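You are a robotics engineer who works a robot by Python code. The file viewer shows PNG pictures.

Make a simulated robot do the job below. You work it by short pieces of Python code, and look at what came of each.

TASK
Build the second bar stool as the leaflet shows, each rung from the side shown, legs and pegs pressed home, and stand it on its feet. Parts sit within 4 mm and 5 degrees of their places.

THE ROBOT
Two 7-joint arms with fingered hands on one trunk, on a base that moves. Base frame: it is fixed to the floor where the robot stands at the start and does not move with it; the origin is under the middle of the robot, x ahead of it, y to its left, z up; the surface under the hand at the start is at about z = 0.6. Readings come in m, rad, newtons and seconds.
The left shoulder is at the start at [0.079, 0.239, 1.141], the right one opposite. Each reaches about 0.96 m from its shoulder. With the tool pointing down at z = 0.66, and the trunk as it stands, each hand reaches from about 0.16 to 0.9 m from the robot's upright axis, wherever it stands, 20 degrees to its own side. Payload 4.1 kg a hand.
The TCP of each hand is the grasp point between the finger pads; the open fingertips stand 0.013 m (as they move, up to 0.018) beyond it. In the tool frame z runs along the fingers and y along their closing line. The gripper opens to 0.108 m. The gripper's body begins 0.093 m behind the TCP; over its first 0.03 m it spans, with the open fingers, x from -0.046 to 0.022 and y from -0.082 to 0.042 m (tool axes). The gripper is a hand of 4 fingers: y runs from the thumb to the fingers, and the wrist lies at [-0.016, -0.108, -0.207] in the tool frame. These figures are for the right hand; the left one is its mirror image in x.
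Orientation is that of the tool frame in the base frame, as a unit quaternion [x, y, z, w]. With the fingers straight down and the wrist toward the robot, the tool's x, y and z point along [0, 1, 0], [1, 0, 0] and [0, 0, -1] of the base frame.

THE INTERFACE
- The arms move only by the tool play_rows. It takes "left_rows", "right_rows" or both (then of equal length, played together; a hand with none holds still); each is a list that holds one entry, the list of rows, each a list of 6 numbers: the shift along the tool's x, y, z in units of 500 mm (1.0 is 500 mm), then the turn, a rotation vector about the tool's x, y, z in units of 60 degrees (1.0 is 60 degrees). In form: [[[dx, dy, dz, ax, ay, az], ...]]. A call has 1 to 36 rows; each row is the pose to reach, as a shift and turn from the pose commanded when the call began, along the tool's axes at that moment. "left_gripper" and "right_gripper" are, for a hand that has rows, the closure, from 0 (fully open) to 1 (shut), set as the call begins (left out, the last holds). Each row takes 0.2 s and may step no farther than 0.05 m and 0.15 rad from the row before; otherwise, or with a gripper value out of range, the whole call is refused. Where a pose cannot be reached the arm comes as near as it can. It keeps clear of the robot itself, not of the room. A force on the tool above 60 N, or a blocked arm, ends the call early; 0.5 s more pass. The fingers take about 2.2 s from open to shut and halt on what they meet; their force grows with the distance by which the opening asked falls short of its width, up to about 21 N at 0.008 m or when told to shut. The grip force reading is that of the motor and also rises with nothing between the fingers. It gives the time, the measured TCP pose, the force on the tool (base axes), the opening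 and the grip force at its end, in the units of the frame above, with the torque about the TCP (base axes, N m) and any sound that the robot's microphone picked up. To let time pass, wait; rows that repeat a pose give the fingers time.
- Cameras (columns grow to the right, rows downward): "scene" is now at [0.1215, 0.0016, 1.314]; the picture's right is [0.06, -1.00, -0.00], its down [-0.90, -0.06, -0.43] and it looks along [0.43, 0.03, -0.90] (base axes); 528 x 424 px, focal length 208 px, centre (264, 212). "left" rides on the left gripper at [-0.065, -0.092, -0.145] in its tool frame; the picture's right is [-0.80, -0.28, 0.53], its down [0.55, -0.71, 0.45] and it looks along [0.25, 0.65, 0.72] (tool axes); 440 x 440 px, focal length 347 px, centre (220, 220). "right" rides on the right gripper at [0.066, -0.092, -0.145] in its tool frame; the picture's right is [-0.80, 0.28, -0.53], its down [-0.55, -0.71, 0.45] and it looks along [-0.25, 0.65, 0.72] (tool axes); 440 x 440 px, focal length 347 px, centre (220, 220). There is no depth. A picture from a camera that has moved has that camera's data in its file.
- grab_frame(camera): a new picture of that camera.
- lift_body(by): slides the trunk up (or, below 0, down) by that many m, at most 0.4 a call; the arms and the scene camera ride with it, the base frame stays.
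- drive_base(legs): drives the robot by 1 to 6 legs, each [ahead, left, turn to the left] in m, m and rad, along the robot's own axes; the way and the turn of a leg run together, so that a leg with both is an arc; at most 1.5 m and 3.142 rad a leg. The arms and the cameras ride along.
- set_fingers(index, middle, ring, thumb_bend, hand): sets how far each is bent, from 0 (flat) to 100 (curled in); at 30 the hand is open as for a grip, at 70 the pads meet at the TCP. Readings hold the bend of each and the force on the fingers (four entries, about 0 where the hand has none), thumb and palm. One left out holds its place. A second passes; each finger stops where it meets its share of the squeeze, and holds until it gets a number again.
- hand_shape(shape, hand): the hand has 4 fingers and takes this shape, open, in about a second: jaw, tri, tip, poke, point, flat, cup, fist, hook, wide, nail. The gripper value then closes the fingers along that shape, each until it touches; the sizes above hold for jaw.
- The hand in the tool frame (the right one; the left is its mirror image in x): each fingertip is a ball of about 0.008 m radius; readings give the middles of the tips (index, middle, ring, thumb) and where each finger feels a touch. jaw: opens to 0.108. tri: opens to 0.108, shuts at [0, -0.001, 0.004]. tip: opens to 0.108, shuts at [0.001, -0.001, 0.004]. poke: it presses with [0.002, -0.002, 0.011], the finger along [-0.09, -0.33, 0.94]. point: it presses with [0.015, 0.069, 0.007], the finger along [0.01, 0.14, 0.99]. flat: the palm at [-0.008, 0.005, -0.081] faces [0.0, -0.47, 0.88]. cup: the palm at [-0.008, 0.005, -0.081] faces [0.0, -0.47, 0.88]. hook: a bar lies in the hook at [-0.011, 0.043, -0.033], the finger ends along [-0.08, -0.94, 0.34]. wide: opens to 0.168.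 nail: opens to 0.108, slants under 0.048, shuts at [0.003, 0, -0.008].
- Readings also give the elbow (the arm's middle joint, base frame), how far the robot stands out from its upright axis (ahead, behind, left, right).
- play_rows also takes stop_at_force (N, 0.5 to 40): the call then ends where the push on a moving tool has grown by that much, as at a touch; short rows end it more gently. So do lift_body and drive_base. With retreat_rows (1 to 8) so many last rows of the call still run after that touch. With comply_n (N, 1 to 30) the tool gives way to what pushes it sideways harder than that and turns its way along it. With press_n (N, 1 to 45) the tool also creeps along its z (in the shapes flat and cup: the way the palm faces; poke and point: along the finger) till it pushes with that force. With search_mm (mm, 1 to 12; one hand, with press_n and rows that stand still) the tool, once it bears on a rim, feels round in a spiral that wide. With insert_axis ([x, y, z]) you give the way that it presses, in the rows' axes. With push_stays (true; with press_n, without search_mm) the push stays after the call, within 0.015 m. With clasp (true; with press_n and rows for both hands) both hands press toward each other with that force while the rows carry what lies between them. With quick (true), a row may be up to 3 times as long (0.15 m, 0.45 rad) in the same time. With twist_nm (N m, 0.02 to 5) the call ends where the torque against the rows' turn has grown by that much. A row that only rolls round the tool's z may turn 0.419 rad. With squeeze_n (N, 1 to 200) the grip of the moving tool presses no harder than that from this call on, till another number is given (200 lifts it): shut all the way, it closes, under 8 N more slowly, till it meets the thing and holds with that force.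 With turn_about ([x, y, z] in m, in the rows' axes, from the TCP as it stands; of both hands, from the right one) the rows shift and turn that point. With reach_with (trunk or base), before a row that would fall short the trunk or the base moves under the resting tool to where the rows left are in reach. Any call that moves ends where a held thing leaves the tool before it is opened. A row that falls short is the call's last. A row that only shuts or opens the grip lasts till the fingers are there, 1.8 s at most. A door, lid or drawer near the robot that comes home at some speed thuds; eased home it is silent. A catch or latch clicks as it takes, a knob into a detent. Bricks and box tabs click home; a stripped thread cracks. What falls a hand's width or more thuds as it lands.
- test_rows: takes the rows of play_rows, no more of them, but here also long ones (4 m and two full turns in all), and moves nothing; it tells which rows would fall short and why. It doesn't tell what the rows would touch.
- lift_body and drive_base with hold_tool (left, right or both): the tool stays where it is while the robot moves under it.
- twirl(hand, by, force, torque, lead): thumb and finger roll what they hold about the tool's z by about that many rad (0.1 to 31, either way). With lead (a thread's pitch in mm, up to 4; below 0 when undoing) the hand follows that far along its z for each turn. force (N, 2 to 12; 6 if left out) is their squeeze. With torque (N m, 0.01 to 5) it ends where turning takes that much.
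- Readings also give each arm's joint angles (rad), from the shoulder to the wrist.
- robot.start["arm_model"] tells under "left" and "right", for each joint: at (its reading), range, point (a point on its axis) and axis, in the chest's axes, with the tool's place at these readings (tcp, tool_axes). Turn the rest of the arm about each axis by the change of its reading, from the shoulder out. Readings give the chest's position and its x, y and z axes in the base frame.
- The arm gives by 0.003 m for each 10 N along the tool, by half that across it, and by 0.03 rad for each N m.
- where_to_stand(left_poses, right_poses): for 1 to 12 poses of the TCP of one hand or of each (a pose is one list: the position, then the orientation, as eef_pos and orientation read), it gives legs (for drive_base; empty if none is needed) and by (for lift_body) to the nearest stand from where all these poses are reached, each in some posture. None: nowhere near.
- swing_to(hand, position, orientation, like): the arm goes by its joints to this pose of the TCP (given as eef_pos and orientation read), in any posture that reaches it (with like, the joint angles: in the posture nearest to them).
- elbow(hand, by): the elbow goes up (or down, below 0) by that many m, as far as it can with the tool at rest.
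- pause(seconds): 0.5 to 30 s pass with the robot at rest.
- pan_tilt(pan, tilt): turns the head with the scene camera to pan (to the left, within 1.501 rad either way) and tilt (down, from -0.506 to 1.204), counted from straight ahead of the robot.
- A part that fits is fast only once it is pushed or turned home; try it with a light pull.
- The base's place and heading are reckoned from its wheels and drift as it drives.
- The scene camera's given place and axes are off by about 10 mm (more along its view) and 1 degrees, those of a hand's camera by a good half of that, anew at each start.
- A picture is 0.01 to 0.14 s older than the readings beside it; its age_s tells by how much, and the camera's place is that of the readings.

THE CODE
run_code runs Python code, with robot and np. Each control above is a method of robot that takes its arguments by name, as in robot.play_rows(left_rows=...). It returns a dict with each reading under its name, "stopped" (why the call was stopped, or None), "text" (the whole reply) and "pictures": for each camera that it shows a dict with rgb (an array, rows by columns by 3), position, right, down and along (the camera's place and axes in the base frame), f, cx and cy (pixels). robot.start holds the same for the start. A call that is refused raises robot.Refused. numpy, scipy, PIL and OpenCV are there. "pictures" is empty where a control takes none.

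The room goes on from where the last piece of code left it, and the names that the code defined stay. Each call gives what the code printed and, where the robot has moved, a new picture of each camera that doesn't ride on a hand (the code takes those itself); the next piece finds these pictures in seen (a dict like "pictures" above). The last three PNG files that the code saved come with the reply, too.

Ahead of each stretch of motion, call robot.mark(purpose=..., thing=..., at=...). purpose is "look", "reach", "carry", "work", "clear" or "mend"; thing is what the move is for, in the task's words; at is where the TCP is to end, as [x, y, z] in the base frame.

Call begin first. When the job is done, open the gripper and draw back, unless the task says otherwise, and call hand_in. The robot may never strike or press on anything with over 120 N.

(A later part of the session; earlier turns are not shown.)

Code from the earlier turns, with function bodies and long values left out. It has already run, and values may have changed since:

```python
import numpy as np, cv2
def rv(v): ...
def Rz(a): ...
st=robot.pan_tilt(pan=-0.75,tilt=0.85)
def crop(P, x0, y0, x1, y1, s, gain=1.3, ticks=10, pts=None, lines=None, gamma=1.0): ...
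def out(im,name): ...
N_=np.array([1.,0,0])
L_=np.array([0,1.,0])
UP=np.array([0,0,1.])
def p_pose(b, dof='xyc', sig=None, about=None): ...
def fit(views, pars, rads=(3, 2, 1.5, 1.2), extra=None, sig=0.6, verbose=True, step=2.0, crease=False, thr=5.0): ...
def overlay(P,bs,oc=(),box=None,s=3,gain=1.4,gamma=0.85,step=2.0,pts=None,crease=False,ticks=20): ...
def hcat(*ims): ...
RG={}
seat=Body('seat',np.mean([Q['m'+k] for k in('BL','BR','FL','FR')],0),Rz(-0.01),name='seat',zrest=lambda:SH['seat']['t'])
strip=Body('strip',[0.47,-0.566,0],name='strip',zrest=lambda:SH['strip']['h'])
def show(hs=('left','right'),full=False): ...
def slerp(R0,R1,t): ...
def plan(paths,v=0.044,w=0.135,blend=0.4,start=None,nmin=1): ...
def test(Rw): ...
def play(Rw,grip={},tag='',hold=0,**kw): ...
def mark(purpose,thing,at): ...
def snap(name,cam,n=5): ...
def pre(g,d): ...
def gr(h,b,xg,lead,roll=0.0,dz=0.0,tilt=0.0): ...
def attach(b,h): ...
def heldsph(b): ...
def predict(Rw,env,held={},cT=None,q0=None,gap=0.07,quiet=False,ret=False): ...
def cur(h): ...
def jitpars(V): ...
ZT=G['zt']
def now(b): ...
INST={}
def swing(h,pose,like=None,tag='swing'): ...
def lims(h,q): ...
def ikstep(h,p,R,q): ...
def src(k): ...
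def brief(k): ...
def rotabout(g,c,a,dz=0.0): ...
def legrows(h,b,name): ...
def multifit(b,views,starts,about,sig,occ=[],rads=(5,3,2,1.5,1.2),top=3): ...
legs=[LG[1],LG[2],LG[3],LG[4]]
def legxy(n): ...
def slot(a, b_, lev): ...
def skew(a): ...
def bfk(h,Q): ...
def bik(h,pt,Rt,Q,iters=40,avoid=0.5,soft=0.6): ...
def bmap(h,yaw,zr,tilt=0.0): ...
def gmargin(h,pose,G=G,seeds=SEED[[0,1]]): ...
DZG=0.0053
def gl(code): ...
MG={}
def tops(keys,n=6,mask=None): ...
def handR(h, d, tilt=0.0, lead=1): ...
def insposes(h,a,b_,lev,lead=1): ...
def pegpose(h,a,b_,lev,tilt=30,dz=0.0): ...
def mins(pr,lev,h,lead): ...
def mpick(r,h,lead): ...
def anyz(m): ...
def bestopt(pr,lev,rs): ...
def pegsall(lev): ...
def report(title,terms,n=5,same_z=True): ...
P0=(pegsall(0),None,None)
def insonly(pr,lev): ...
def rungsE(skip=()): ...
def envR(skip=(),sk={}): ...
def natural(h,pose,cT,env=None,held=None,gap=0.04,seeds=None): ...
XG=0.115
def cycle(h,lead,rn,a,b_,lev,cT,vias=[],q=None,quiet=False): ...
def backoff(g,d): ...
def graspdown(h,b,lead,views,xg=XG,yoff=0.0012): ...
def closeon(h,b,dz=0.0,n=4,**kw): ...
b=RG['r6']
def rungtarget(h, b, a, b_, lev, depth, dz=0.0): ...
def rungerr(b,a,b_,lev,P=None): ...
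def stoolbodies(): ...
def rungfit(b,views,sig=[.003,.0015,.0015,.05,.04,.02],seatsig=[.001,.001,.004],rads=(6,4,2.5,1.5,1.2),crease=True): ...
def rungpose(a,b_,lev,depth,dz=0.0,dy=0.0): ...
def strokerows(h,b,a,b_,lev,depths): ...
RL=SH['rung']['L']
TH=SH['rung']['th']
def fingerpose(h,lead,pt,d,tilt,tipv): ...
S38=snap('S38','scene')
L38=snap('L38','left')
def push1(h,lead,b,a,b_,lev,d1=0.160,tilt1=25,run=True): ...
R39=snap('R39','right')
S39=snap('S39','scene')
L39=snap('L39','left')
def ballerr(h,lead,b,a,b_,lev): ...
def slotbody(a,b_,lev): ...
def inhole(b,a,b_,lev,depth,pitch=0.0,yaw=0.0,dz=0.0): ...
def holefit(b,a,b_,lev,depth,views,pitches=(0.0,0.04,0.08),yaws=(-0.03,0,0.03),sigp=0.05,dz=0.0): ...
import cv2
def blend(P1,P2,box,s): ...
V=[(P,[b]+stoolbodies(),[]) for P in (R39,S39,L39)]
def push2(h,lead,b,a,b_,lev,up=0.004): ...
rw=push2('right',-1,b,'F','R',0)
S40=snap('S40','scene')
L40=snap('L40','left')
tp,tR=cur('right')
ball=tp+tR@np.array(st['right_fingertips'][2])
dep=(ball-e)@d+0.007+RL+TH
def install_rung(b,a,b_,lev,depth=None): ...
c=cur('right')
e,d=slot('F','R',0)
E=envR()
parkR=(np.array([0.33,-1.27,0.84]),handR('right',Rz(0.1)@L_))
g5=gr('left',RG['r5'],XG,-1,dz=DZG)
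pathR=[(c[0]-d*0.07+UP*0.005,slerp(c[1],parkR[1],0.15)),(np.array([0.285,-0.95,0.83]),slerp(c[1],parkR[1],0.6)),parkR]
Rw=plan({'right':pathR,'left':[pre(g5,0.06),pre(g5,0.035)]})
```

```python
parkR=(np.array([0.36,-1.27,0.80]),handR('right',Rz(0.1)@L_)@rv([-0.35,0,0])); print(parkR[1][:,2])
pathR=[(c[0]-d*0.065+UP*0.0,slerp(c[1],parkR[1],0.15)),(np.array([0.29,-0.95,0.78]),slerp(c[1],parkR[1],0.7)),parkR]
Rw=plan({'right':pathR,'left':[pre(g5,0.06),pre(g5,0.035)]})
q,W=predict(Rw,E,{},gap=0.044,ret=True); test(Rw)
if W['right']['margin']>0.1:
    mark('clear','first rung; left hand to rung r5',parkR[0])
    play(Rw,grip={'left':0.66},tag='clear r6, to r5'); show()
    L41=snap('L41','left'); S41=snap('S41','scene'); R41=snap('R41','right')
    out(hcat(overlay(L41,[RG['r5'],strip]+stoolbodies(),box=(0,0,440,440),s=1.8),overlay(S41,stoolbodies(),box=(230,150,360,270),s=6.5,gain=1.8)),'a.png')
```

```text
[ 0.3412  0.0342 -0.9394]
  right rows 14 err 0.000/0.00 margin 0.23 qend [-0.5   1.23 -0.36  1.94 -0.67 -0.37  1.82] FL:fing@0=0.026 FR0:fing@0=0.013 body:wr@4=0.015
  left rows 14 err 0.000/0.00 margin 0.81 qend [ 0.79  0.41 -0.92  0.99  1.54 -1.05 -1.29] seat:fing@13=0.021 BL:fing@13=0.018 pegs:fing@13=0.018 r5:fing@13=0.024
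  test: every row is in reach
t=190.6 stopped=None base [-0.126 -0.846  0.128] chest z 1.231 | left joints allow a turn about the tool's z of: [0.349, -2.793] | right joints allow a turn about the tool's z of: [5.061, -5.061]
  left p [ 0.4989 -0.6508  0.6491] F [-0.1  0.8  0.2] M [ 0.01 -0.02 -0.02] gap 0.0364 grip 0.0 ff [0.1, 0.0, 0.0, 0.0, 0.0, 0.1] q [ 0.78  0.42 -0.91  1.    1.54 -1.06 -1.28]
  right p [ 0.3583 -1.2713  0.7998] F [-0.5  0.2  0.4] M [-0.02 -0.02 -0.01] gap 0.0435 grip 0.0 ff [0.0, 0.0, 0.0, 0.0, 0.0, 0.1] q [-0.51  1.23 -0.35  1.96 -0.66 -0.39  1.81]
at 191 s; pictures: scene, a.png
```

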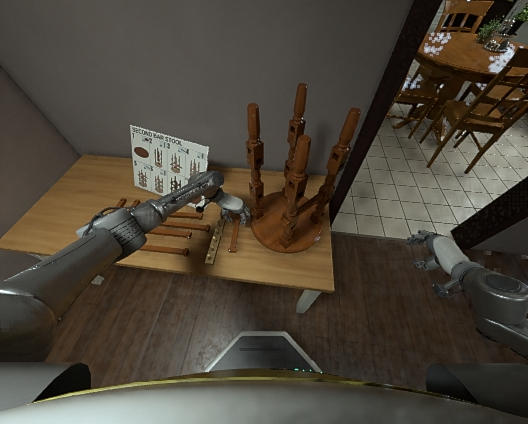

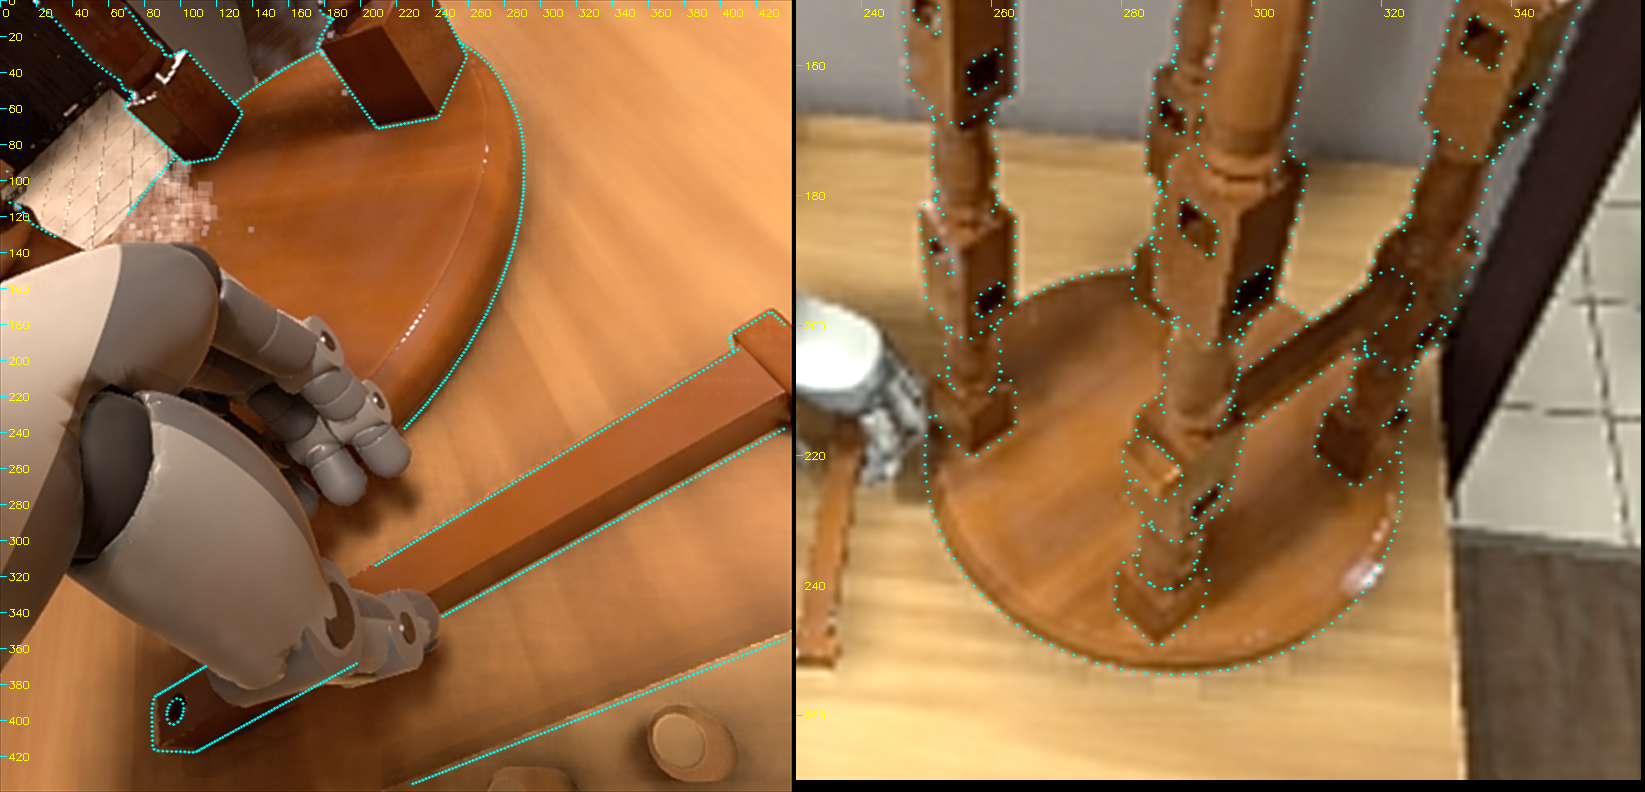

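```python
DZG=0.0058; b=RG['r5']
g=graspdown('left',b,-1,[L41,S41],yoff=0.002)
closeon('left',b,max(0,ZT+0.015-cur('left')[0][2]),n=5)
attach(b,'left'); print(b.t,b.R); H={'left':heldsph(b)}; E=envR()
def hl(p,deg,h='left',lead=-1): return (np.array(p,float),handR(h,Rz(np.radians(deg))@N_,0,lead))
tg=rungtarget('left',b,'F','L',0,-0.012); c=cur('left'); e,d=slot('F','L',0)
path=[pre(c,0.05),hl((0.37,-0.67,0.70),25),hl((0.285,-0.80,0.76),62),hl((0.275,-0.975,0.79),54),tg]
Rw=plan({'left':path},v=0.042,w=0.11); predict(Rw,E,H,gap=0.02); test(Rw)
ps=insposes('left','F','L',0,-1)
test({'left':Rw['left'][::2]+[tg,ps[1],(ps[2][0]-d*0.03,ps[1][1]),ps[3]]})
```

```text
L41 n=261 med=0.16 | S41 n=36 med=0.22
   r5:xyc [-1.4 -1.1  1.7] +- [0.6 0.6 3.9]
t=191.7 stopped=None base [-0.126 -0.846  0.128] chest z 1.231 | left joints allow a turn about the tool's z of: [0.175, -2.443]
  left p [ 0.4987 -0.6523  0.6151] F [0.4 0.5 0.2] M [-0.01 -0.02 -0.04] gap 0.0364 grip 0.0 ff [0.1, 0.1, 0.1, 0.0, 0.1, 0.0] q [ 0.79  0.34 -0.89  0.81  1.56 -1.04 -1.43]
  TCP over table 0.0156 miss [ 0.0013 -0.0004  0.0001]
t=194.2 stopped=None base [-0.126 -0.846  0.128] chest z 1.231 | left_mean force: [-0.19, 0.04, -0.01] | left_touch: [[-0.0083, 0.0101, 0.0042], [0.01, 0.0092, 0.0042], [0.0274, 0.0091, 0.0008], [0.0, -0.0099, 0.0026]] | right_mean force: [-0.02, 0.02, 0.02] | left joints allow a turn about the tool's z of: [0.175, -2.443]
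  left p [ 0.4988 -0.6523  0.6151] F [-0.7 -0.3  0.6] M [-0.04 -0.01  0.01] gap 0.014 grip 20.5 ff [12.4, 5.0, 2.9, 0.0, 20.3, 0.0] q [ 0.79  0.34 -0.89  0.81  1.56 -1.04 -1.43]
     tips [[-0.008, 0.015, 0.0041], [0.0104, 0.0145, 0.004], [0.0271, 0.0136, 0.0001], [0.0003, -0.0159, 0.0025]] bend [65.0, 65.0, 66.0, 64.0]
[-0.1164 -0.0026  0.0053] [[ 1.      0.0012  0.0048]
 [ 0.0012 -1.      0.0053]
 [ 0.0048 -0.0053 -1.    ]]
  left rows 17 err 0.000/0.00 margin 0.35 qend [ 0.41 -0.05 -1.15  1.78  0.06 -1.37  0.48] seat:fing@0=0.025 FL:held@16=0.003 BL:fing@0=0.019 FR0:held@16=0.022 pegs:fing@0=0.027 body:elb@14=0.019
  test: every row is in reach
  test: every row is in reach
at 194 s; pictures: scene
```

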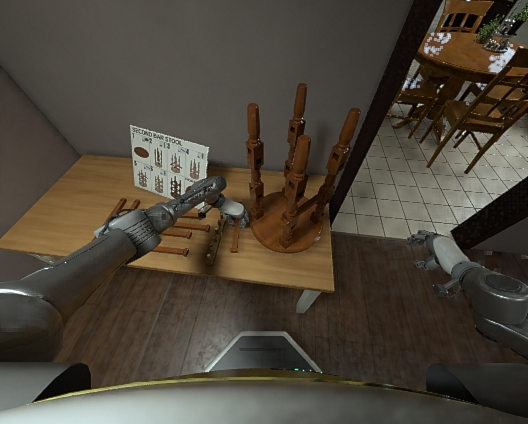

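```python
mark('carry','rung to the lower low hole of the front leg',tg[0])
play(Rw,tag='carry r5'); show(('left',))
L42=snap('L42','left'); S42=snap('S42','scene'); R42=snap('R42','right')
rungfit(b,[L42,S42]); rungerr(b,'F','L',0); print(b.t+b.R[:,0]*0.115,b.R)
out(hcat(overlay(L42,[b]+stoolbodies(),box=(0,100,440,440),s=2,crease=True),overlay(L42,[b]+stoolbodies(),box=(0,320,120,440),s=6,crease=True,gain=2)),'a.png')
out(overlay(R42,[b]+stoolbodies(),box=(0,0,440,440),s=1.5),'b.png')
```

```text
t=198.2 stopped=None base [-0.126 -0.846  0.128] chest z 1.230 | left_touch: [[-0.0071, 0.0102, 0.0038], [0.0103, 0.0085, 0.0042], [0.0277, 0.0081, -0.0003], [-0.0001, -0.01, 0.0025]] | left joints allow a turn about the tool's z of: [3.316, -0.175]
  left p [ 0.3112 -0.996   0.7924] F [ 0.1  0.3 -1.3] M [-0.02  0.01  0.  ] gap 0.0134 grip 21.0 ff [11.9, 4.9, 2.9, 0.0, 19.5, 0.0] q [ 0.43 -0.02 -1.17  1.82  0.07 -1.38  0.52]
L42 n=684 med=0.29 | S42 n=914 med=0.19
   r5:xyzabc [ -0.1   2.6   0.6   4.3  14.6 -49.9] +- [0.1 0.1 0.1 2.7 1.9 1.2]
   seat:xyc [ 0.5  0.5 -0.6] +- [0.5 0.4 1. ]
  r5: depth -15.2  tip left 7.3 up 3.2 mm | yaw 49 pitch(up) 10 roll 5 mrad
[-0.0015  0.0002  0.0065] [[ 0.9988 -0.0488 -0.0093]
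 [-0.0487 -0.9988  0.0098]
 [-0.0098 -0.0093 -0.9999]]
at 198 s; pictures: scene, a.png, b.png
```

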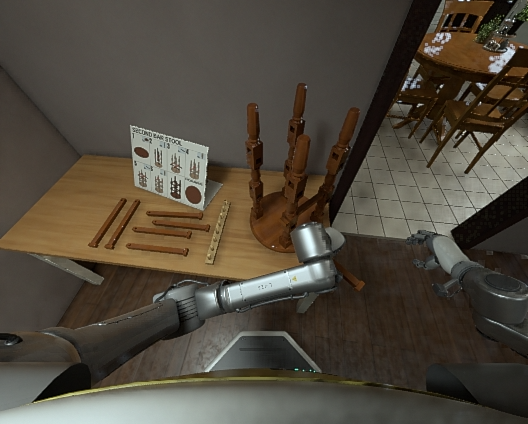

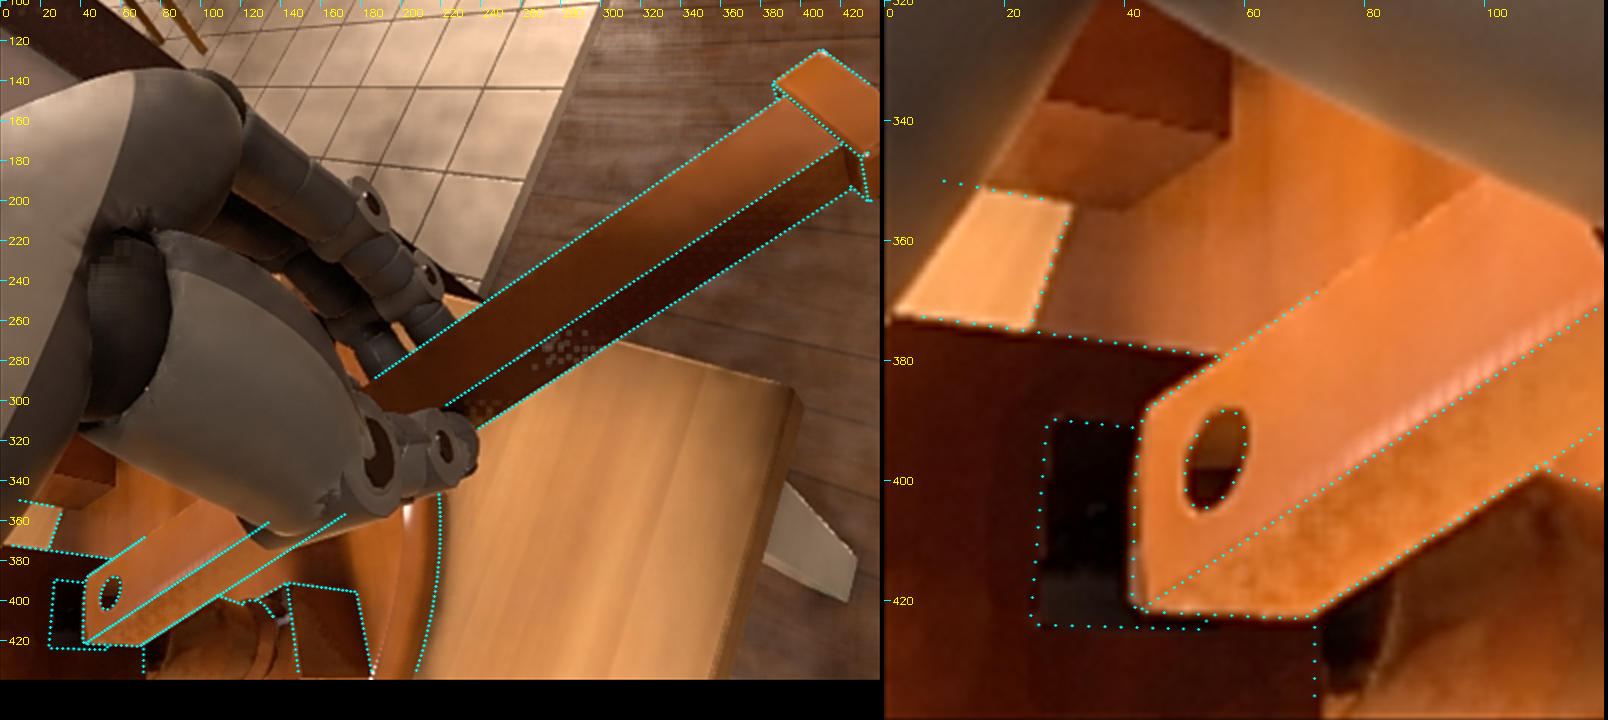

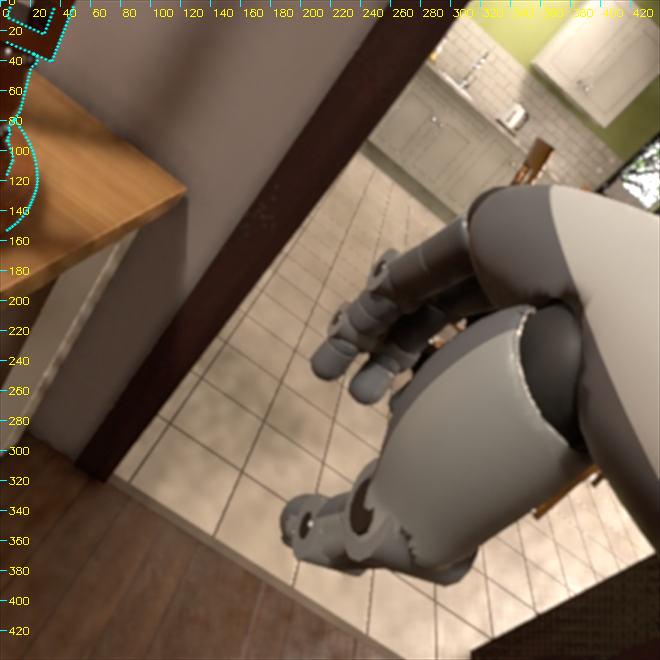

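```python
def stroke(h,b,a,b_,lev,dend=0.072):
    c=cur(h); d0=rungerr(b,a,b_,lev)[0]
    rw=strokerows(h,b,a,b_,lev,[min(d0+0.004,-0.006),-0.004,-0.001,0.005,0.014,0.03,0.05,dend] if dend<0.08 else [min(d0+0.004,-0.006),-0.004,-0.001,0.005,0.014,0.035,0.06,0.08,dend])
    predict({h:rw},envR(),{},gap=0.02)
    mark('work','rung through the first leg',rw[-1][0])
    play({h:rw},tag='stroke '+b.name,stop_at_force=6); show((h,)); return rungerr(b,a,b_,lev)
stroke('left',b,'F','L',0)
L43=snap('L43','left'); S43=snap('S43','scene')
rungfit(b,[L43,S43],rads=(4,2.5,1.5,1.2)); rungerr(b,'F','L',0)
out(overlay(L43,[b]+stoolbodies(),box=(0,0,440,440),s=1.6,crease=True),'a.png')
```

```text
r5: depth -15.2  tip left 7.3 up 3.2 mm | yaw 49 pitch(up) 10 roll 5 mrad
  left rows 8 err 0.000/0.00 margin 0.40 qend [ 0.52  0.12 -1.06  1.82  0.29 -1.28  0.41] FL:palm@7=0.007 FR0:fing@7=0.032
t=202.3 stopped=None base [-0.127 -0.846  0.128] chest z 1.230 | left_touch: [[-0.0089, 0.0098, 0.0049], [0.0097, 0.0091, 0.0041], [0.0271, 0.0083, -0.0002], [-0.0004, -0.0106, 0.003]] | left joints allow a turn about the tool's z of: [3.665, -0.698]
  left p [ 0.371  -0.9319  0.7874] F [-1.3 -0.8  0.8] M [0.06 0.02 0.01] gap 0.0133 grip 20.1 ff [12.5, 4.8, 3.1, 0.1, 20.4, 0.0] q [ 0.54  0.16 -1.09  1.83  0.29 -1.26  0.45]
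  r5: depth 73.3  tip left -0.3 up -2.9 mm | yaw -1 pitch(up) 6 roll -3 mrad
L43 n=845 med=0.25 | S43 n=754 med=0.20
   r5:xyzabc [ 0.3 -0.2  0.1 -5.1  7.2 25.6] +- [0.1 0.3 0.5 3.6 5.  2.9]
   seat:xyc [-0.6 -0.6  1.9] +- [0.4 0.4 1.1]
  r5: depth 75.3  tip left -2.7 up -1.7 mm | yaw -29 pitch(up) 7 roll -4 mrad
at 202 s; pictures: scene, a.png
```

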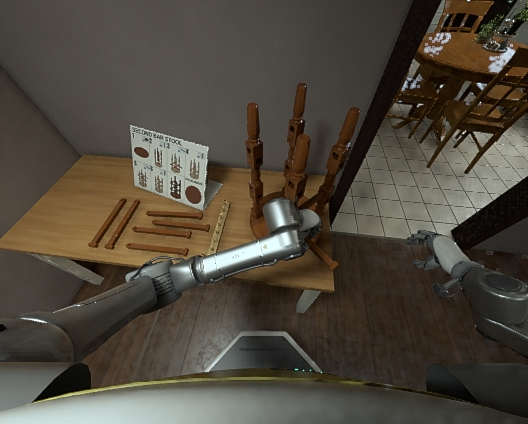

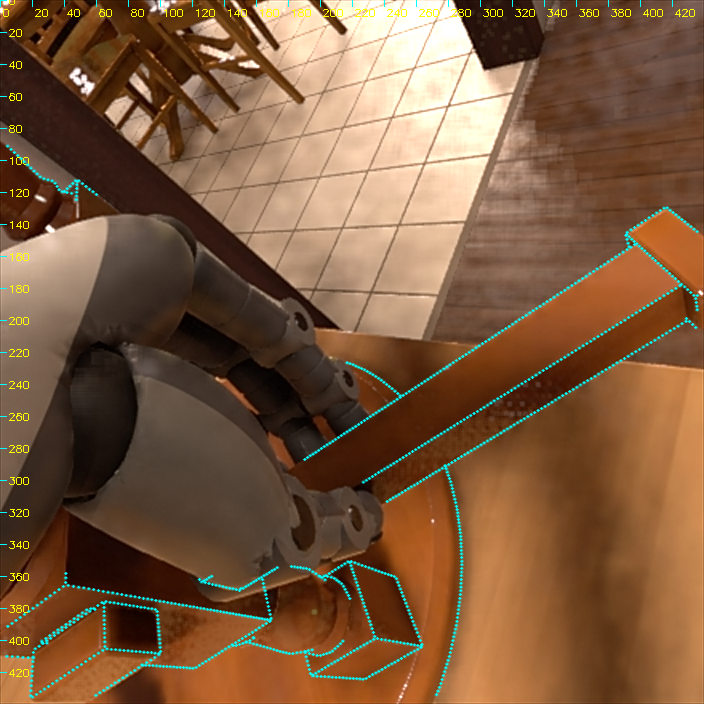

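```python
def behind(h,lead,b,a,b_,lev,run=True,tilt=3,droop=None):
    dep,_,_=rungerr(b,a,b_,lev); p,R=now(b); e,d=slot(a,b_,lev); y=np.cross(UP,d); yaw=np.clip(R[:,0]@y,-0.03,0.03)
    inhole(b,a,b_,lev,dep,0.065 if dep<0.09 else 0.05,yaw); p,R=b.pose(); back=p-R[:,0]*TH; sg=1 if h=='right' else -1
    tipv=np.array([-0.028*sg,0.0305,0.0005]) if lead<0 else np.array([0.0093*sg,0.030,0.0044]); c=cur(h)
    gp=fingerpose(h,lead,back-d*0.015+UP*0.001,d,np.radians(tilt),tipv)
    via=(gp[0]+gp[1][:,1]*0.0305,gp[1]); via[0][2]=(c[0][2]+gp[0][2])/2-0.003
    Rw=plan({h:[via,gp]},blend=0.15); Rw={h:[c,c]+Rw[h]}
    predict(Rw,envR(),{},gap=0.044); test(Rw)
    mark('reach','head of the rung',gp[0])
    play(Rw,grip={h:0.59},tag='behind head'); show((h,)); return dep
dep=behind('left',-1,b,'F','L',0); H={}
L44=snap('L44','left'); S44=snap('S44','scene')
holefit(b,'F','L',0,dep,[L44,S44]); ballerr('left',-1,b,'F','L',0)
out(hcat(overlay(L44,[b]+stoolbodies(),box=(0,260,180,440),s=4,crease=True),overlay(S44,[b]+stoolbodies(),box=(250,180,370,290),s=7)),'a.png')
```

```text
r5: depth 75.3  tip left -2.7 up -1.7 mm | yaw -29 pitch(up) 7 roll -4 mrad
  left rows 9 err 0.000/0.00 margin 0.30 qend [ 0.41 -0.05 -1.43  1.81 -0.08 -1.43  0.74] FL:palm@0=0.006 FR0:fing@0=0.030 body:wr@8=0.008
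  test: every row is in reach
t=205.8 stopped=None base [-0.126 -0.846  0.128] chest z 1.230 | left joints allow a turn about the tool's z of: [2.793, -0.349]
  left p [ 0.2266 -1.0319  0.7715] F [ 0.   0.1 -0.2] M [ 0.01 -0.    0.01] gap 0.0435 grip 0.1 ff [0.0, 0.1, 0.0, 0.0, 0.0, 0.0] q [ 0.59  0.   -1.55  1.85  0.02 -1.43  0.96]
scores [2.85 2.84 2.84 2.84 2.81 2.81 2.69 2.68 2.67]
L44 n=153 med=0.36 | S44 n=1040 med=0.19
   r5:xbc [-0.7 -4.1  9.3] +- [ 1.  22.4 14.1]
   seat:xyc [ 0.1  0.6 -1.5] +- [0.5 0.5 1.1]
  r5: depth 73.0  tip left 1.3 up 5.7 mm | yaw 24 pitch(up) 102 roll -0 mrad
  ball from head centre: along -13.8 left 10.7 up 8.4 | head vs axis left -4.9 up -21.2
at 206 s; pictures: scene, a.png
```

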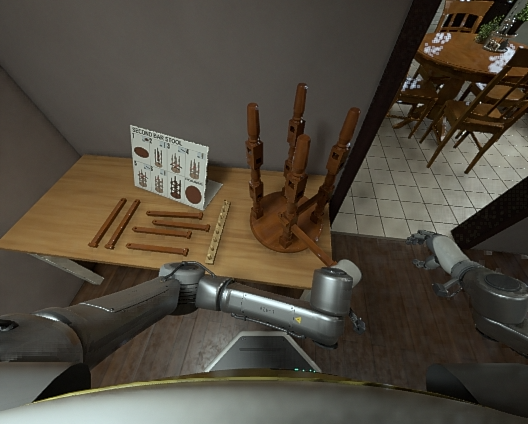

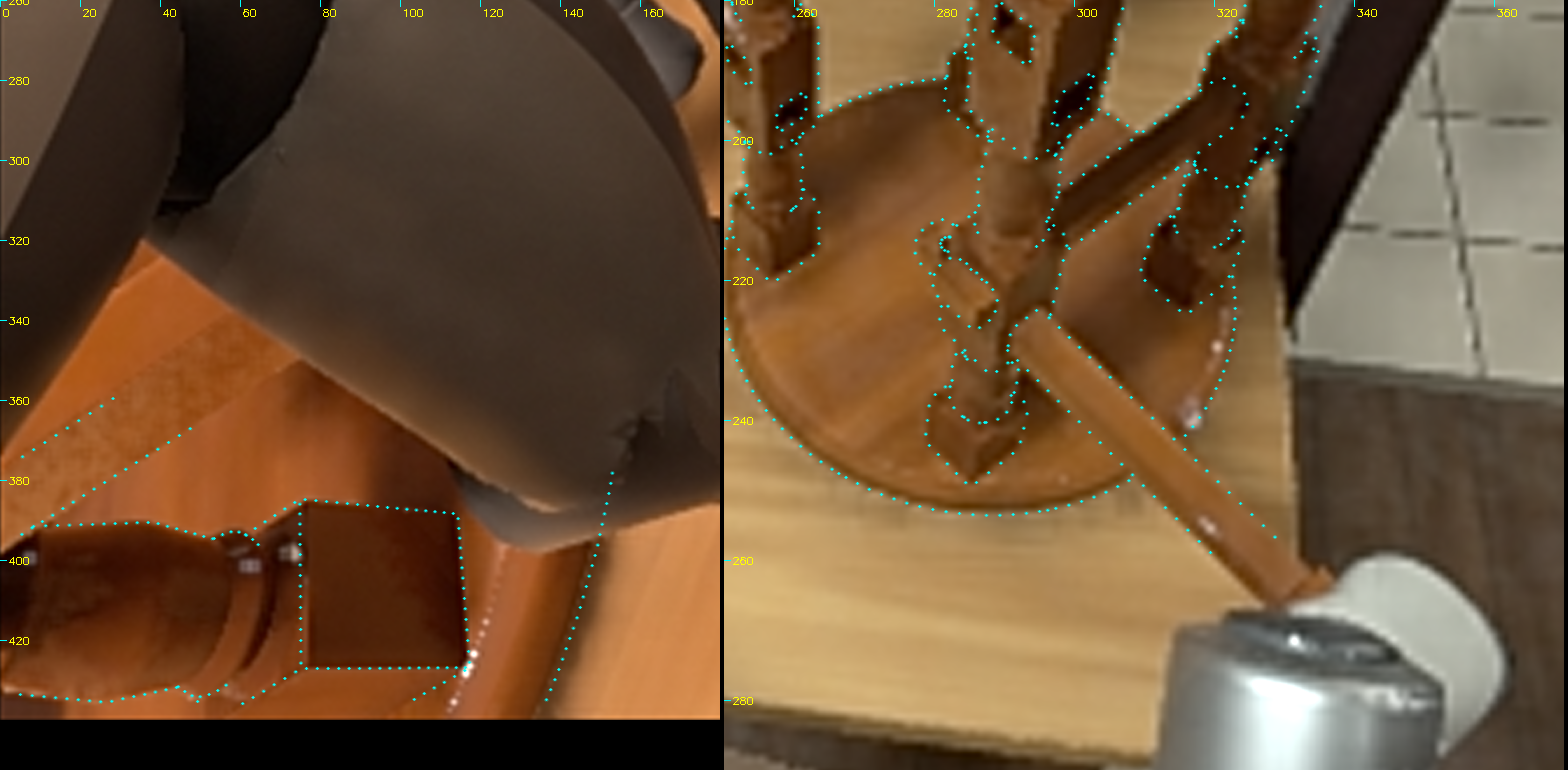

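```python
def push1(h,lead,b,a,b_,lev,d1=0.160,tilt1=25):
    e,d=slot(a,b_,lev); y=np.cross(UP,d); p,R=b.pose(); back=p-R[:,0]*TH; tipv=np.array(st[h+'_fingertips'][2 if lead<0 else 0])
    x0=(back-e)@d; y0=(back-e)@y; z0=(back-e)[2]; x1=d1-RL-TH; c=cur(h); t0=np.arcsin(np.clip(c[1][:,2]@d,-1,1))
    def gpose(x,yy,z,t): return fingerpose(h,lead,e+d*(x-0.008)+y*yy+UP*z,d,t,tipv)
    rw=[gpose(x0-0.004,y0,z0-0.002,t0)]; T1=np.radians(tilt1)
    for f in (0.08,0.25,0.45,0.65,0.82,1.0):
        rw.append(gpose(x0+(x1-x0)*f,y0*(1-f),z0-0.002+(-0.002-z0+0.002)*f**0.7,t0+(T1-t0)*f))
    rw.append(gpose(x1-0.002,0,0.004,T1)); rw.append(gpose(x1-0.002,0,0.0097-0.0007+0.004,T1))
    return rw
inhole(b,'F','L',0,0.074,0.068,0.002)
rw=push1('left',-1,b,'F','L',0)
predict({'left':rw},envR(('r5',)),{},gap=0.044); test({'left':rw})
mark('work','rung pushed toward the second leg',rw[-1][0])
play({'left':rw},tag='push1 r5',stop_at_force=5); show(('left',))
L45=snap('L45','left'); S45=snap('S45','scene')
holefit(b,'F','L',0,0.159,[L45,S45],pitches=(0,),sigp=0.002,dz=-0.0007); ballerr('left',-1,b,'F','L',0)
out(hcat(crop(S45,240,180,320,255,10,gain=2),overlay(S45,[b]+stoolbodies(),box=(240,180,320,255),s=10,gain=2,crease=True)),'a.png')
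```

```text
left rows 9 err 0.000/0.00 margin 0.40 qend [ 0.73  0.04 -1.61  1.82 -0.07 -1.61  0.87] body:wr@0=0.012
  test: every row is in reach
t=210.8 stopped=None base [-0.126 -0.846  0.128] chest z 1.230 | left joints allow a turn about the tool's z of: [2.793, -0.698]
  left p [ 0.2955 -0.969   0.7882] F [-0.2 -0.   0.2] M [ 0.05 -0.    0.02] gap 0.0444 grip 0.0 ff [0.1, 0.1, 0.1, 0.0, 0.2, 0.0] q [ 0.73  0.04 -1.59  1.82 -0.07 -1.62  0.84]
scores [3.2 3.2 3.2]
L45 n=499 med=0.41 | S45 n=1056 med=0.20
   r5:xbc [0.5 1.7 2.8] +- [0.3 1.5 2.2]
   seat:xyc [0.3 0.  0.4] +- [0.4 0.4 1. ]
  r5: depth 159.6  tip left -0.2 up -0.9 mm | yaw -2 pitch(up) -2 roll -0 mrad
  ball from head centre: along -9.0 left -0.0 up 16.2 | head vs axis left 0.2 up -0.5
at 211 s; pictures: scene, a.png
```

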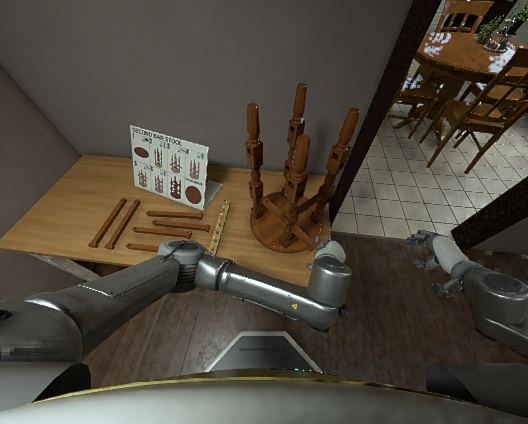

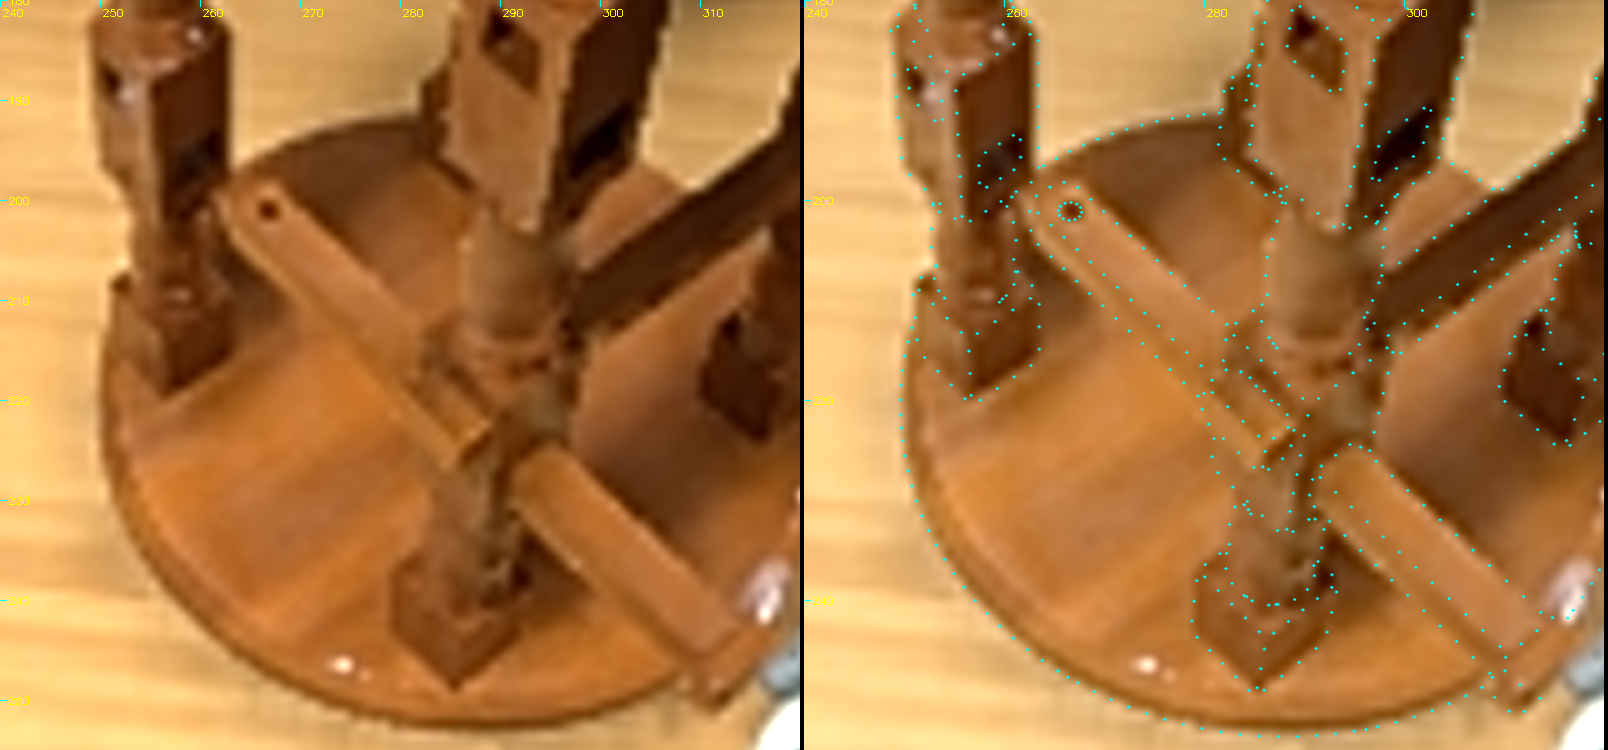

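```python
def home(h,lead,b,a,b_,lev,up=0.004):
    rw=push2(h,lead,b,a,b_,lev,up)
    predict({h:rw},envR((b.name,)),{},gap=0.044)
    mark('work','rung pushed through the second leg to its head',rw[-2][0])
    play({h:rw},tag='push2 '+b.name,stop_at_force=4); show((h,))
    e,d=slot(a,b_,lev); tp,tR=cur(h); ball=tp+tR@np.array(st[h+'_fingertips'][2 if lead<0 else 0]); hz=(ball-e)[2]-0.009
    dep=(ball-e)@d+np.sqrt(max(0.008**2-np.clip(hz,0,0.008)**2,0))+RL+TH; print('  depth by finger %.4f ball over edge %.4f'%(dep,hz)); return dep
dep=home('left',-1,b,'F','L',0)
L46=snap('L46','left'); S46=snap('S46','scene')
holefit(b,'F','L',0,min(dep,RL),[S46],pitches=(0,),yaws=(0,),sigp=0.003)
out(hcat(crop(S46,235,170,320,255,9,gain=2),overlay(S46,[b]+stoolbodies(),box=(235,170,320,255),s=9,gain=2,crease=True)),'a.png')
```

```text
left rows 10 err 0.000/0.00 margin 0.40 qend [ 0.77  0.22 -1.51  1.85 -0.   -1.47  0.79] FL:fing@9=0.006 FR0:fing@9=0.019 body:wr@0=0.033
t=215.8 stopped=stopped in row 10 (left hand): the force on the tool changed by as much as was asked; the commanded pose now lies on the row's line, as far along as the tool got base [-0.127 -0.846  0.128] chest z 1.230 | left_touch: [None, None, [0.0306, 0.0298, 0.0095], None] | left joints allow a turn about the tool's z of: [4.189, -1.222] | stopped in row 10 (left hand): the force on the tool changed by as much as was asked; the commanded pose now lies on the row's line, as far along as the tool got
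  left p [ 0.3592 -0.9016  0.787 ] F [-2.  -2.7 -1.9] M [ 0.02  0.04 -0.11] gap 0.0444 grip 0.1 ff [0.0, 0.0, 3.7, 0.1, 0.0, 0.1] q [ 0.76  0.22 -1.51  1.87 -0.01 -1.48  0.78]
  depth by finger 0.2486 ball over edge 0.0040
scores [3.2]
S46 n=890 med=0.19
   r5:xbc [-0.5  0.2 -3.6] +- [1.9 3.  5.1]
   seat:xyc [-0.5  0.1 -0.7] +- [0.5 0.5 1.1]
  r5: depth 247.5  tip left 0.2 up -0.1 mm | yaw 1 pitch(up) -0 roll 0 mrad
at 216 s; pictures: scene, a.png
```

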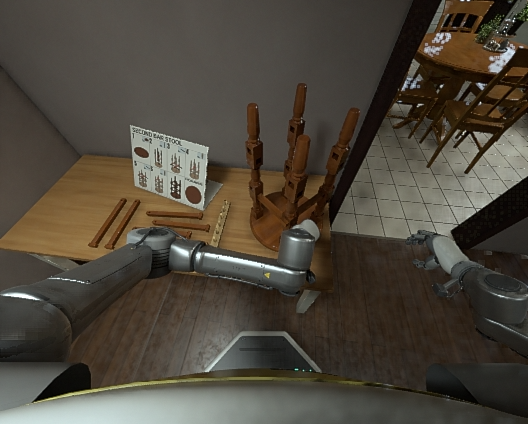

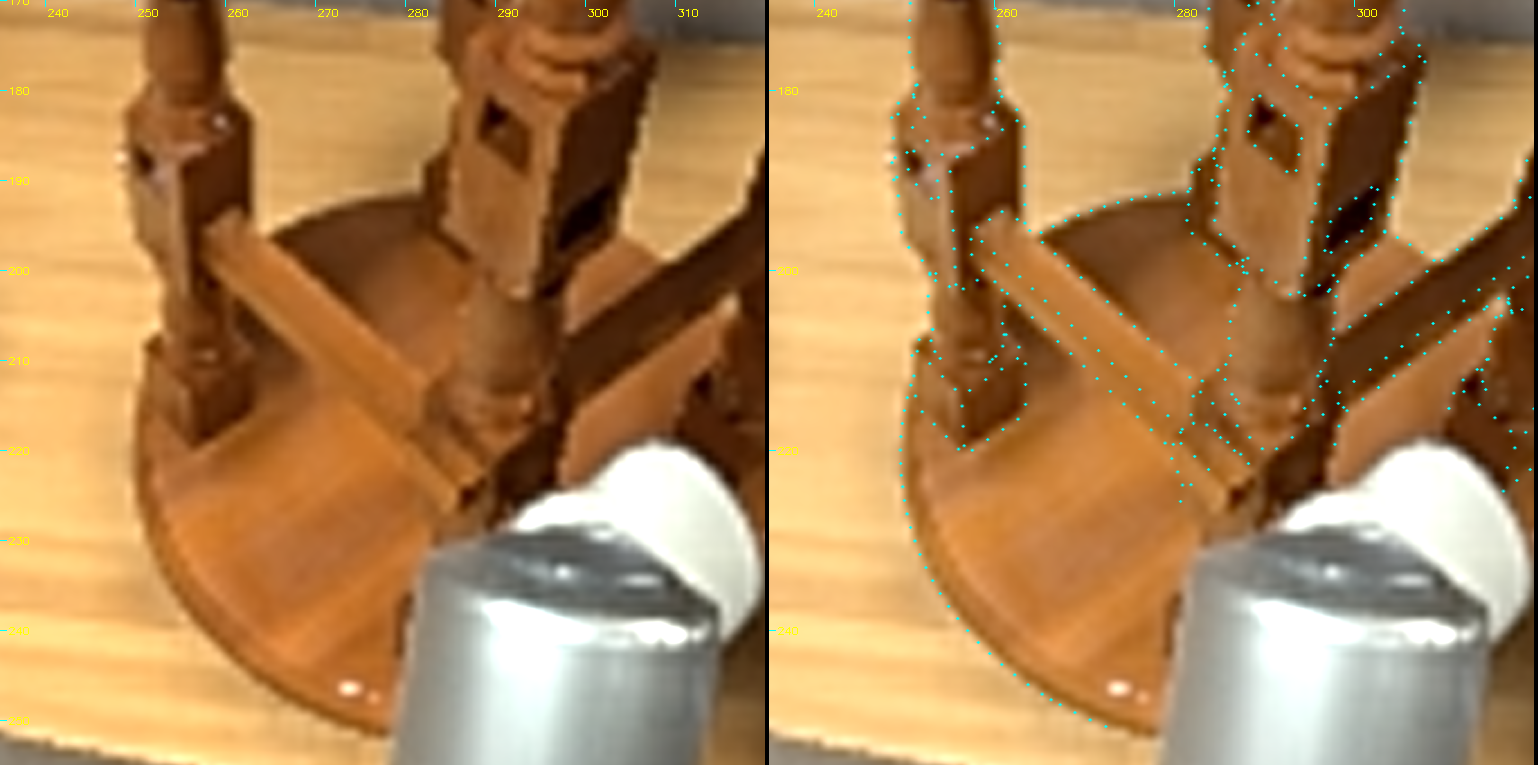

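```python
install_rung(RG['r5'],'F','L',0)
def T(k): return (MG[k],None,None)
def pickbest(h,lead,rs):
    o=[mpick(r,h,lead) for r in rs]; return np.max(o,0),np.argmax(o,0),rs
report('RB0 right + LB0 left r4',[T(('RB',0)),pickbest('right',1,['r1','r2','r3']),T(('LB',0)),T(('r4','left'))])
report('RB0 right + LB0 left r8',[T(('RB',0)),pickbest('right',1,['r1','r4']),T(('LB',0)),T(('r8','left'))])
report('same trunk free',[T(('RB',0)),pickbest('right',1,['r1','r4']),T(('LB',0)),pickbest('left',1,['r4','r8'])],same_z=False)
report('picks + RB0',[T(('RB',0)),pickbest('right',1,['r1']),T(('r4','left'))])
report('picks + RB0 (r8)',[T(('RB',0)),pickbest('right',1,['r4']),T(('r8','left'))])
report('LB0 + pegs',[T(('LB',0)),P0])
report('LB0 + RB0 + pegs',[T(('LB',0)),T(('RB',0)),P0])
report('LB0 + r4 + pegs',[T(('LB',0)),T(('r4','left')),P0],same_z=False)
report('RB0 + pick + pegs',[T(('RB',0)),pickbest('right',1,['r1','r4']),P0],same_z=False)
```

```text
RB0 right + LB0 left r4
  0.13 [-0.05 -0.75  0.42  1.23] [('0.23', ''), ('0.25', 'r2'), ('0.31', ''), ('0.13', '')]
  0.12 [-0.15 -0.7   0.21  1.16] [('0.35', ''), ('0.13', 'r2'), ('0.26', ''), ('0.12', '')]
  0.12 [ 0.05 -0.75  0.63  1.3 ] [('0.18', ''), ('0.34', 'r2'), ('0.12', ''), ('0.12', '')]
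  0.12 [-0.2  -0.7   0.21  1.1 ] [('0.34', ''), ('0.18', 'r2'), ('0.37', ''), ('0.12', '')]
  0.11 [-0.2  -0.55 -0.21  1.1 ] [('0.66', ''), ('0.11', 'r2'), ('0.13', ''), ('0.14', '')]
RB0 right + LB0 left r8
  0.28 [-0.15 -0.65  0.21  1.1 ] [('0.31', ''), ('0.32', 'r4'), ('0.28', ''), ('0.48', '')]
  0.25 [-0.2  -0.65  0.21  1.1 ] [('0.42', ''), ('0.33', 'r4'), ('0.25', ''), ('0.49', '')]
  0.24 [-0.15 -0.65  0.21  1.16] [('0.42', ''), ('0.25', 'r4'), ('0.24', ''), ('0.53', '')]
  0.24 [-0.2  -0.55  0.    1.1 ] [('0.62', ''), ('0.36', 'r4'), ('0.24', ''), ('0.40', '')]
  0.23 [-0.2 -0.6  0.   1.1] [('0.55', ''), ('0.23', 'r4'), ('0.25', ''), ('0.45', '')]
same trunk free
  0.31 [-0.05 -0.75  0.42] [('0.56 z1.42', ''), ('0.32 z1.10', 'r1'), ('0.31 z1.23', ''), ('0.60 z1.17', 'r8')]
  0.31 [-0.1  -0.7   0.42] [('0.61 z1.42', ''), ('0.45 z1.10', 'r1'), ('0.31 z1.10', ''), ('0.47 z1.10', 'r8')]
  0.31 [-0.   -0.75  0.42] [('0.47 z1.42', ''), ('0.33 z1.10', 'r1'), ('0.31 z1.36', ''), ('0.56 z1.23', 'r8')]
  0.30 [ 0.05 -0.75  0.42] [('0.39 z1.42', ''), ('0.32 z1.10', 'r1'), ('0.30 z1.42', ''), ('0.68 z1.23', 'r8')]
  0.28 [-0.15 -0.65  0.21] [('0.86 z1.36', ''), ('0.32 z1.10', 'r4'), ('0.28 z1.10', ''), ('0.53 z1.17', 'r8')]
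picks + RB0
  0.32 [ 0.05 -0.4  -0.42  1.16] [('0.73', ''), ('0.35', 'r1'), ('0.32', '')]
  0.30 [-0.   -0.4  -0.42  1.16] [('0.83', ''), ('0.30', 'r1'), ('0.41', '')]
  0.30 [-0.05 -0.4  -0.42  1.1 ] [('0.76', ''), ('0.30', 'r1'), ('0.36', '')]
  0.30 [ 0.05 -0.4  -0.42  1.23] [('0.86', ''), ('0.30', 'r1'), ('0.50', '')]
  0.25 [-0.   -0.4  -0.42  1.1 ] [('0.73', ''), ('0.35', 'r1'), ('0.25', '')]
picks + RB0 (r8)
  0.50 [ 0.05 -0.4   0.21  1.36] [('0.64', ''), ('0.58', 'r4'), ('0.50', '')]
  0.49 [-0.   -0.5   0.42  1.3 ] [('0.49', ''), ('0.57', 'r4'), ('0.52', '')]
  0.49 [-0.   -0.4   0.    1.36] [('0.84', ''), ('0.49', 'r4'), ('0.50', '')]
  0.47 [ 0.05 -0.45  0.21  1.36] [('0.61', ''), ('0.47', 'r4'), ('0.54', '')]
  0.47 [-0.   -0.45  0.42  1.3 ] [('0.50', ''), ('0.59', 'r4'), ('0.47', '')]
LB0 + pegs
  0.29 [ 0.05 -0.85  0.21  1.3 ] [('0.29', ''), ('0.31', '')]
  0.27 [ 0.05 -0.9   0.21  1.3 ] [('0.27', ''), ('0.34', '')]
  0.26 [ 0.05 -0.8   0.    1.36] [('0.36', ''), ('0.26', '')]
  0.24 [-0.  -0.8  0.   1.3] [('0.26', ''), ('0.24', '')]
  0.22 [-0.   -0.85  0.    1.3 ] [('0.29', ''), ('0.22', '')]
LB0 + RB0 + pegs
  0.27 [ 0.05 -0.9   0.21  1.3 ] [('0.27', ''), ('0.28', ''), ('0.34', '')]
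  0.26 [ 0.05 -0.8   0.    1.36] [('0.36', ''), ('0.50', ''), ('0.26', '')]
  0.26 [ 0.05 -0.85  0.21  1.3 ] [('0.29', ''), ('0.26', ''), ('0.31', '')]
  0.24 [-0.  -0.8  0.   1.3] [('0.26', ''), ('0.37', ''), ('0.24', '')]
  0.22 [-0.   -0.85  0.    1.3 ] [('0.29', ''), ('0.37', ''), ('0.22', '')]
LB0 + r4 + pegs
  0.38 [-0.  -0.9  0. ] [('0.47 z1.42', ''), ('0.39 z1.10', ''), ('0.38 z1.10', '')]
  0.36 [-0.05 -0.9   0.  ] [('0.52 z1.42', ''), ('0.39 z1.10', ''), ('0.36 z1.10', '')]
  0.36 [ 0.05 -0.9   0.  ] [('0.48 z1.42', ''), ('0.36 z1.10', ''), ('0.36 z1.10', '')]
  0.35 [-0.   -0.95  0.21] [('0.57 z1.42', ''), ('0.35 z1.10', ''), ('0.39 z1.17', '')]
  0.35 [-0.   -0.85  0.  ] [('0.45 z1.42', ''), ('0.35 z1.29', ''), ('0.48 z1.10', '')]
RB0 + pick + pegs
  0.35 [ 0.05 -0.55  0.  ] [('0.73 z1.42', ''), ('0.38 z1.10', 'r1'), ('0.35 z1.10', '')]
  0.32 [ 0.05 -0.65  0.21] [('0.53 z1.42', ''), ('0.34 z1.10', 'r1'), ('0.32 z1.10', '')]
  0.32 [ 0.05 -0.5  -0.21] [('0.91 z1.36', ''), ('0.32 z1.10', 'r1'), ('0.41 z1.10', '')]
  0.26 [ 0.05 -0.6   0.  ] [('0.71 z1.42', ''), ('0.26 z1.10', 'r1'), ('0.45 z1.17', '')]
  0.22 [-0.  -0.6  0. ] [('0.84 z1.42', ''), ('0.26 z1.10', 'r1'), ('0.22 z1.10', '')]
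at 216 s; pictures: none, as the robot has not moved
```

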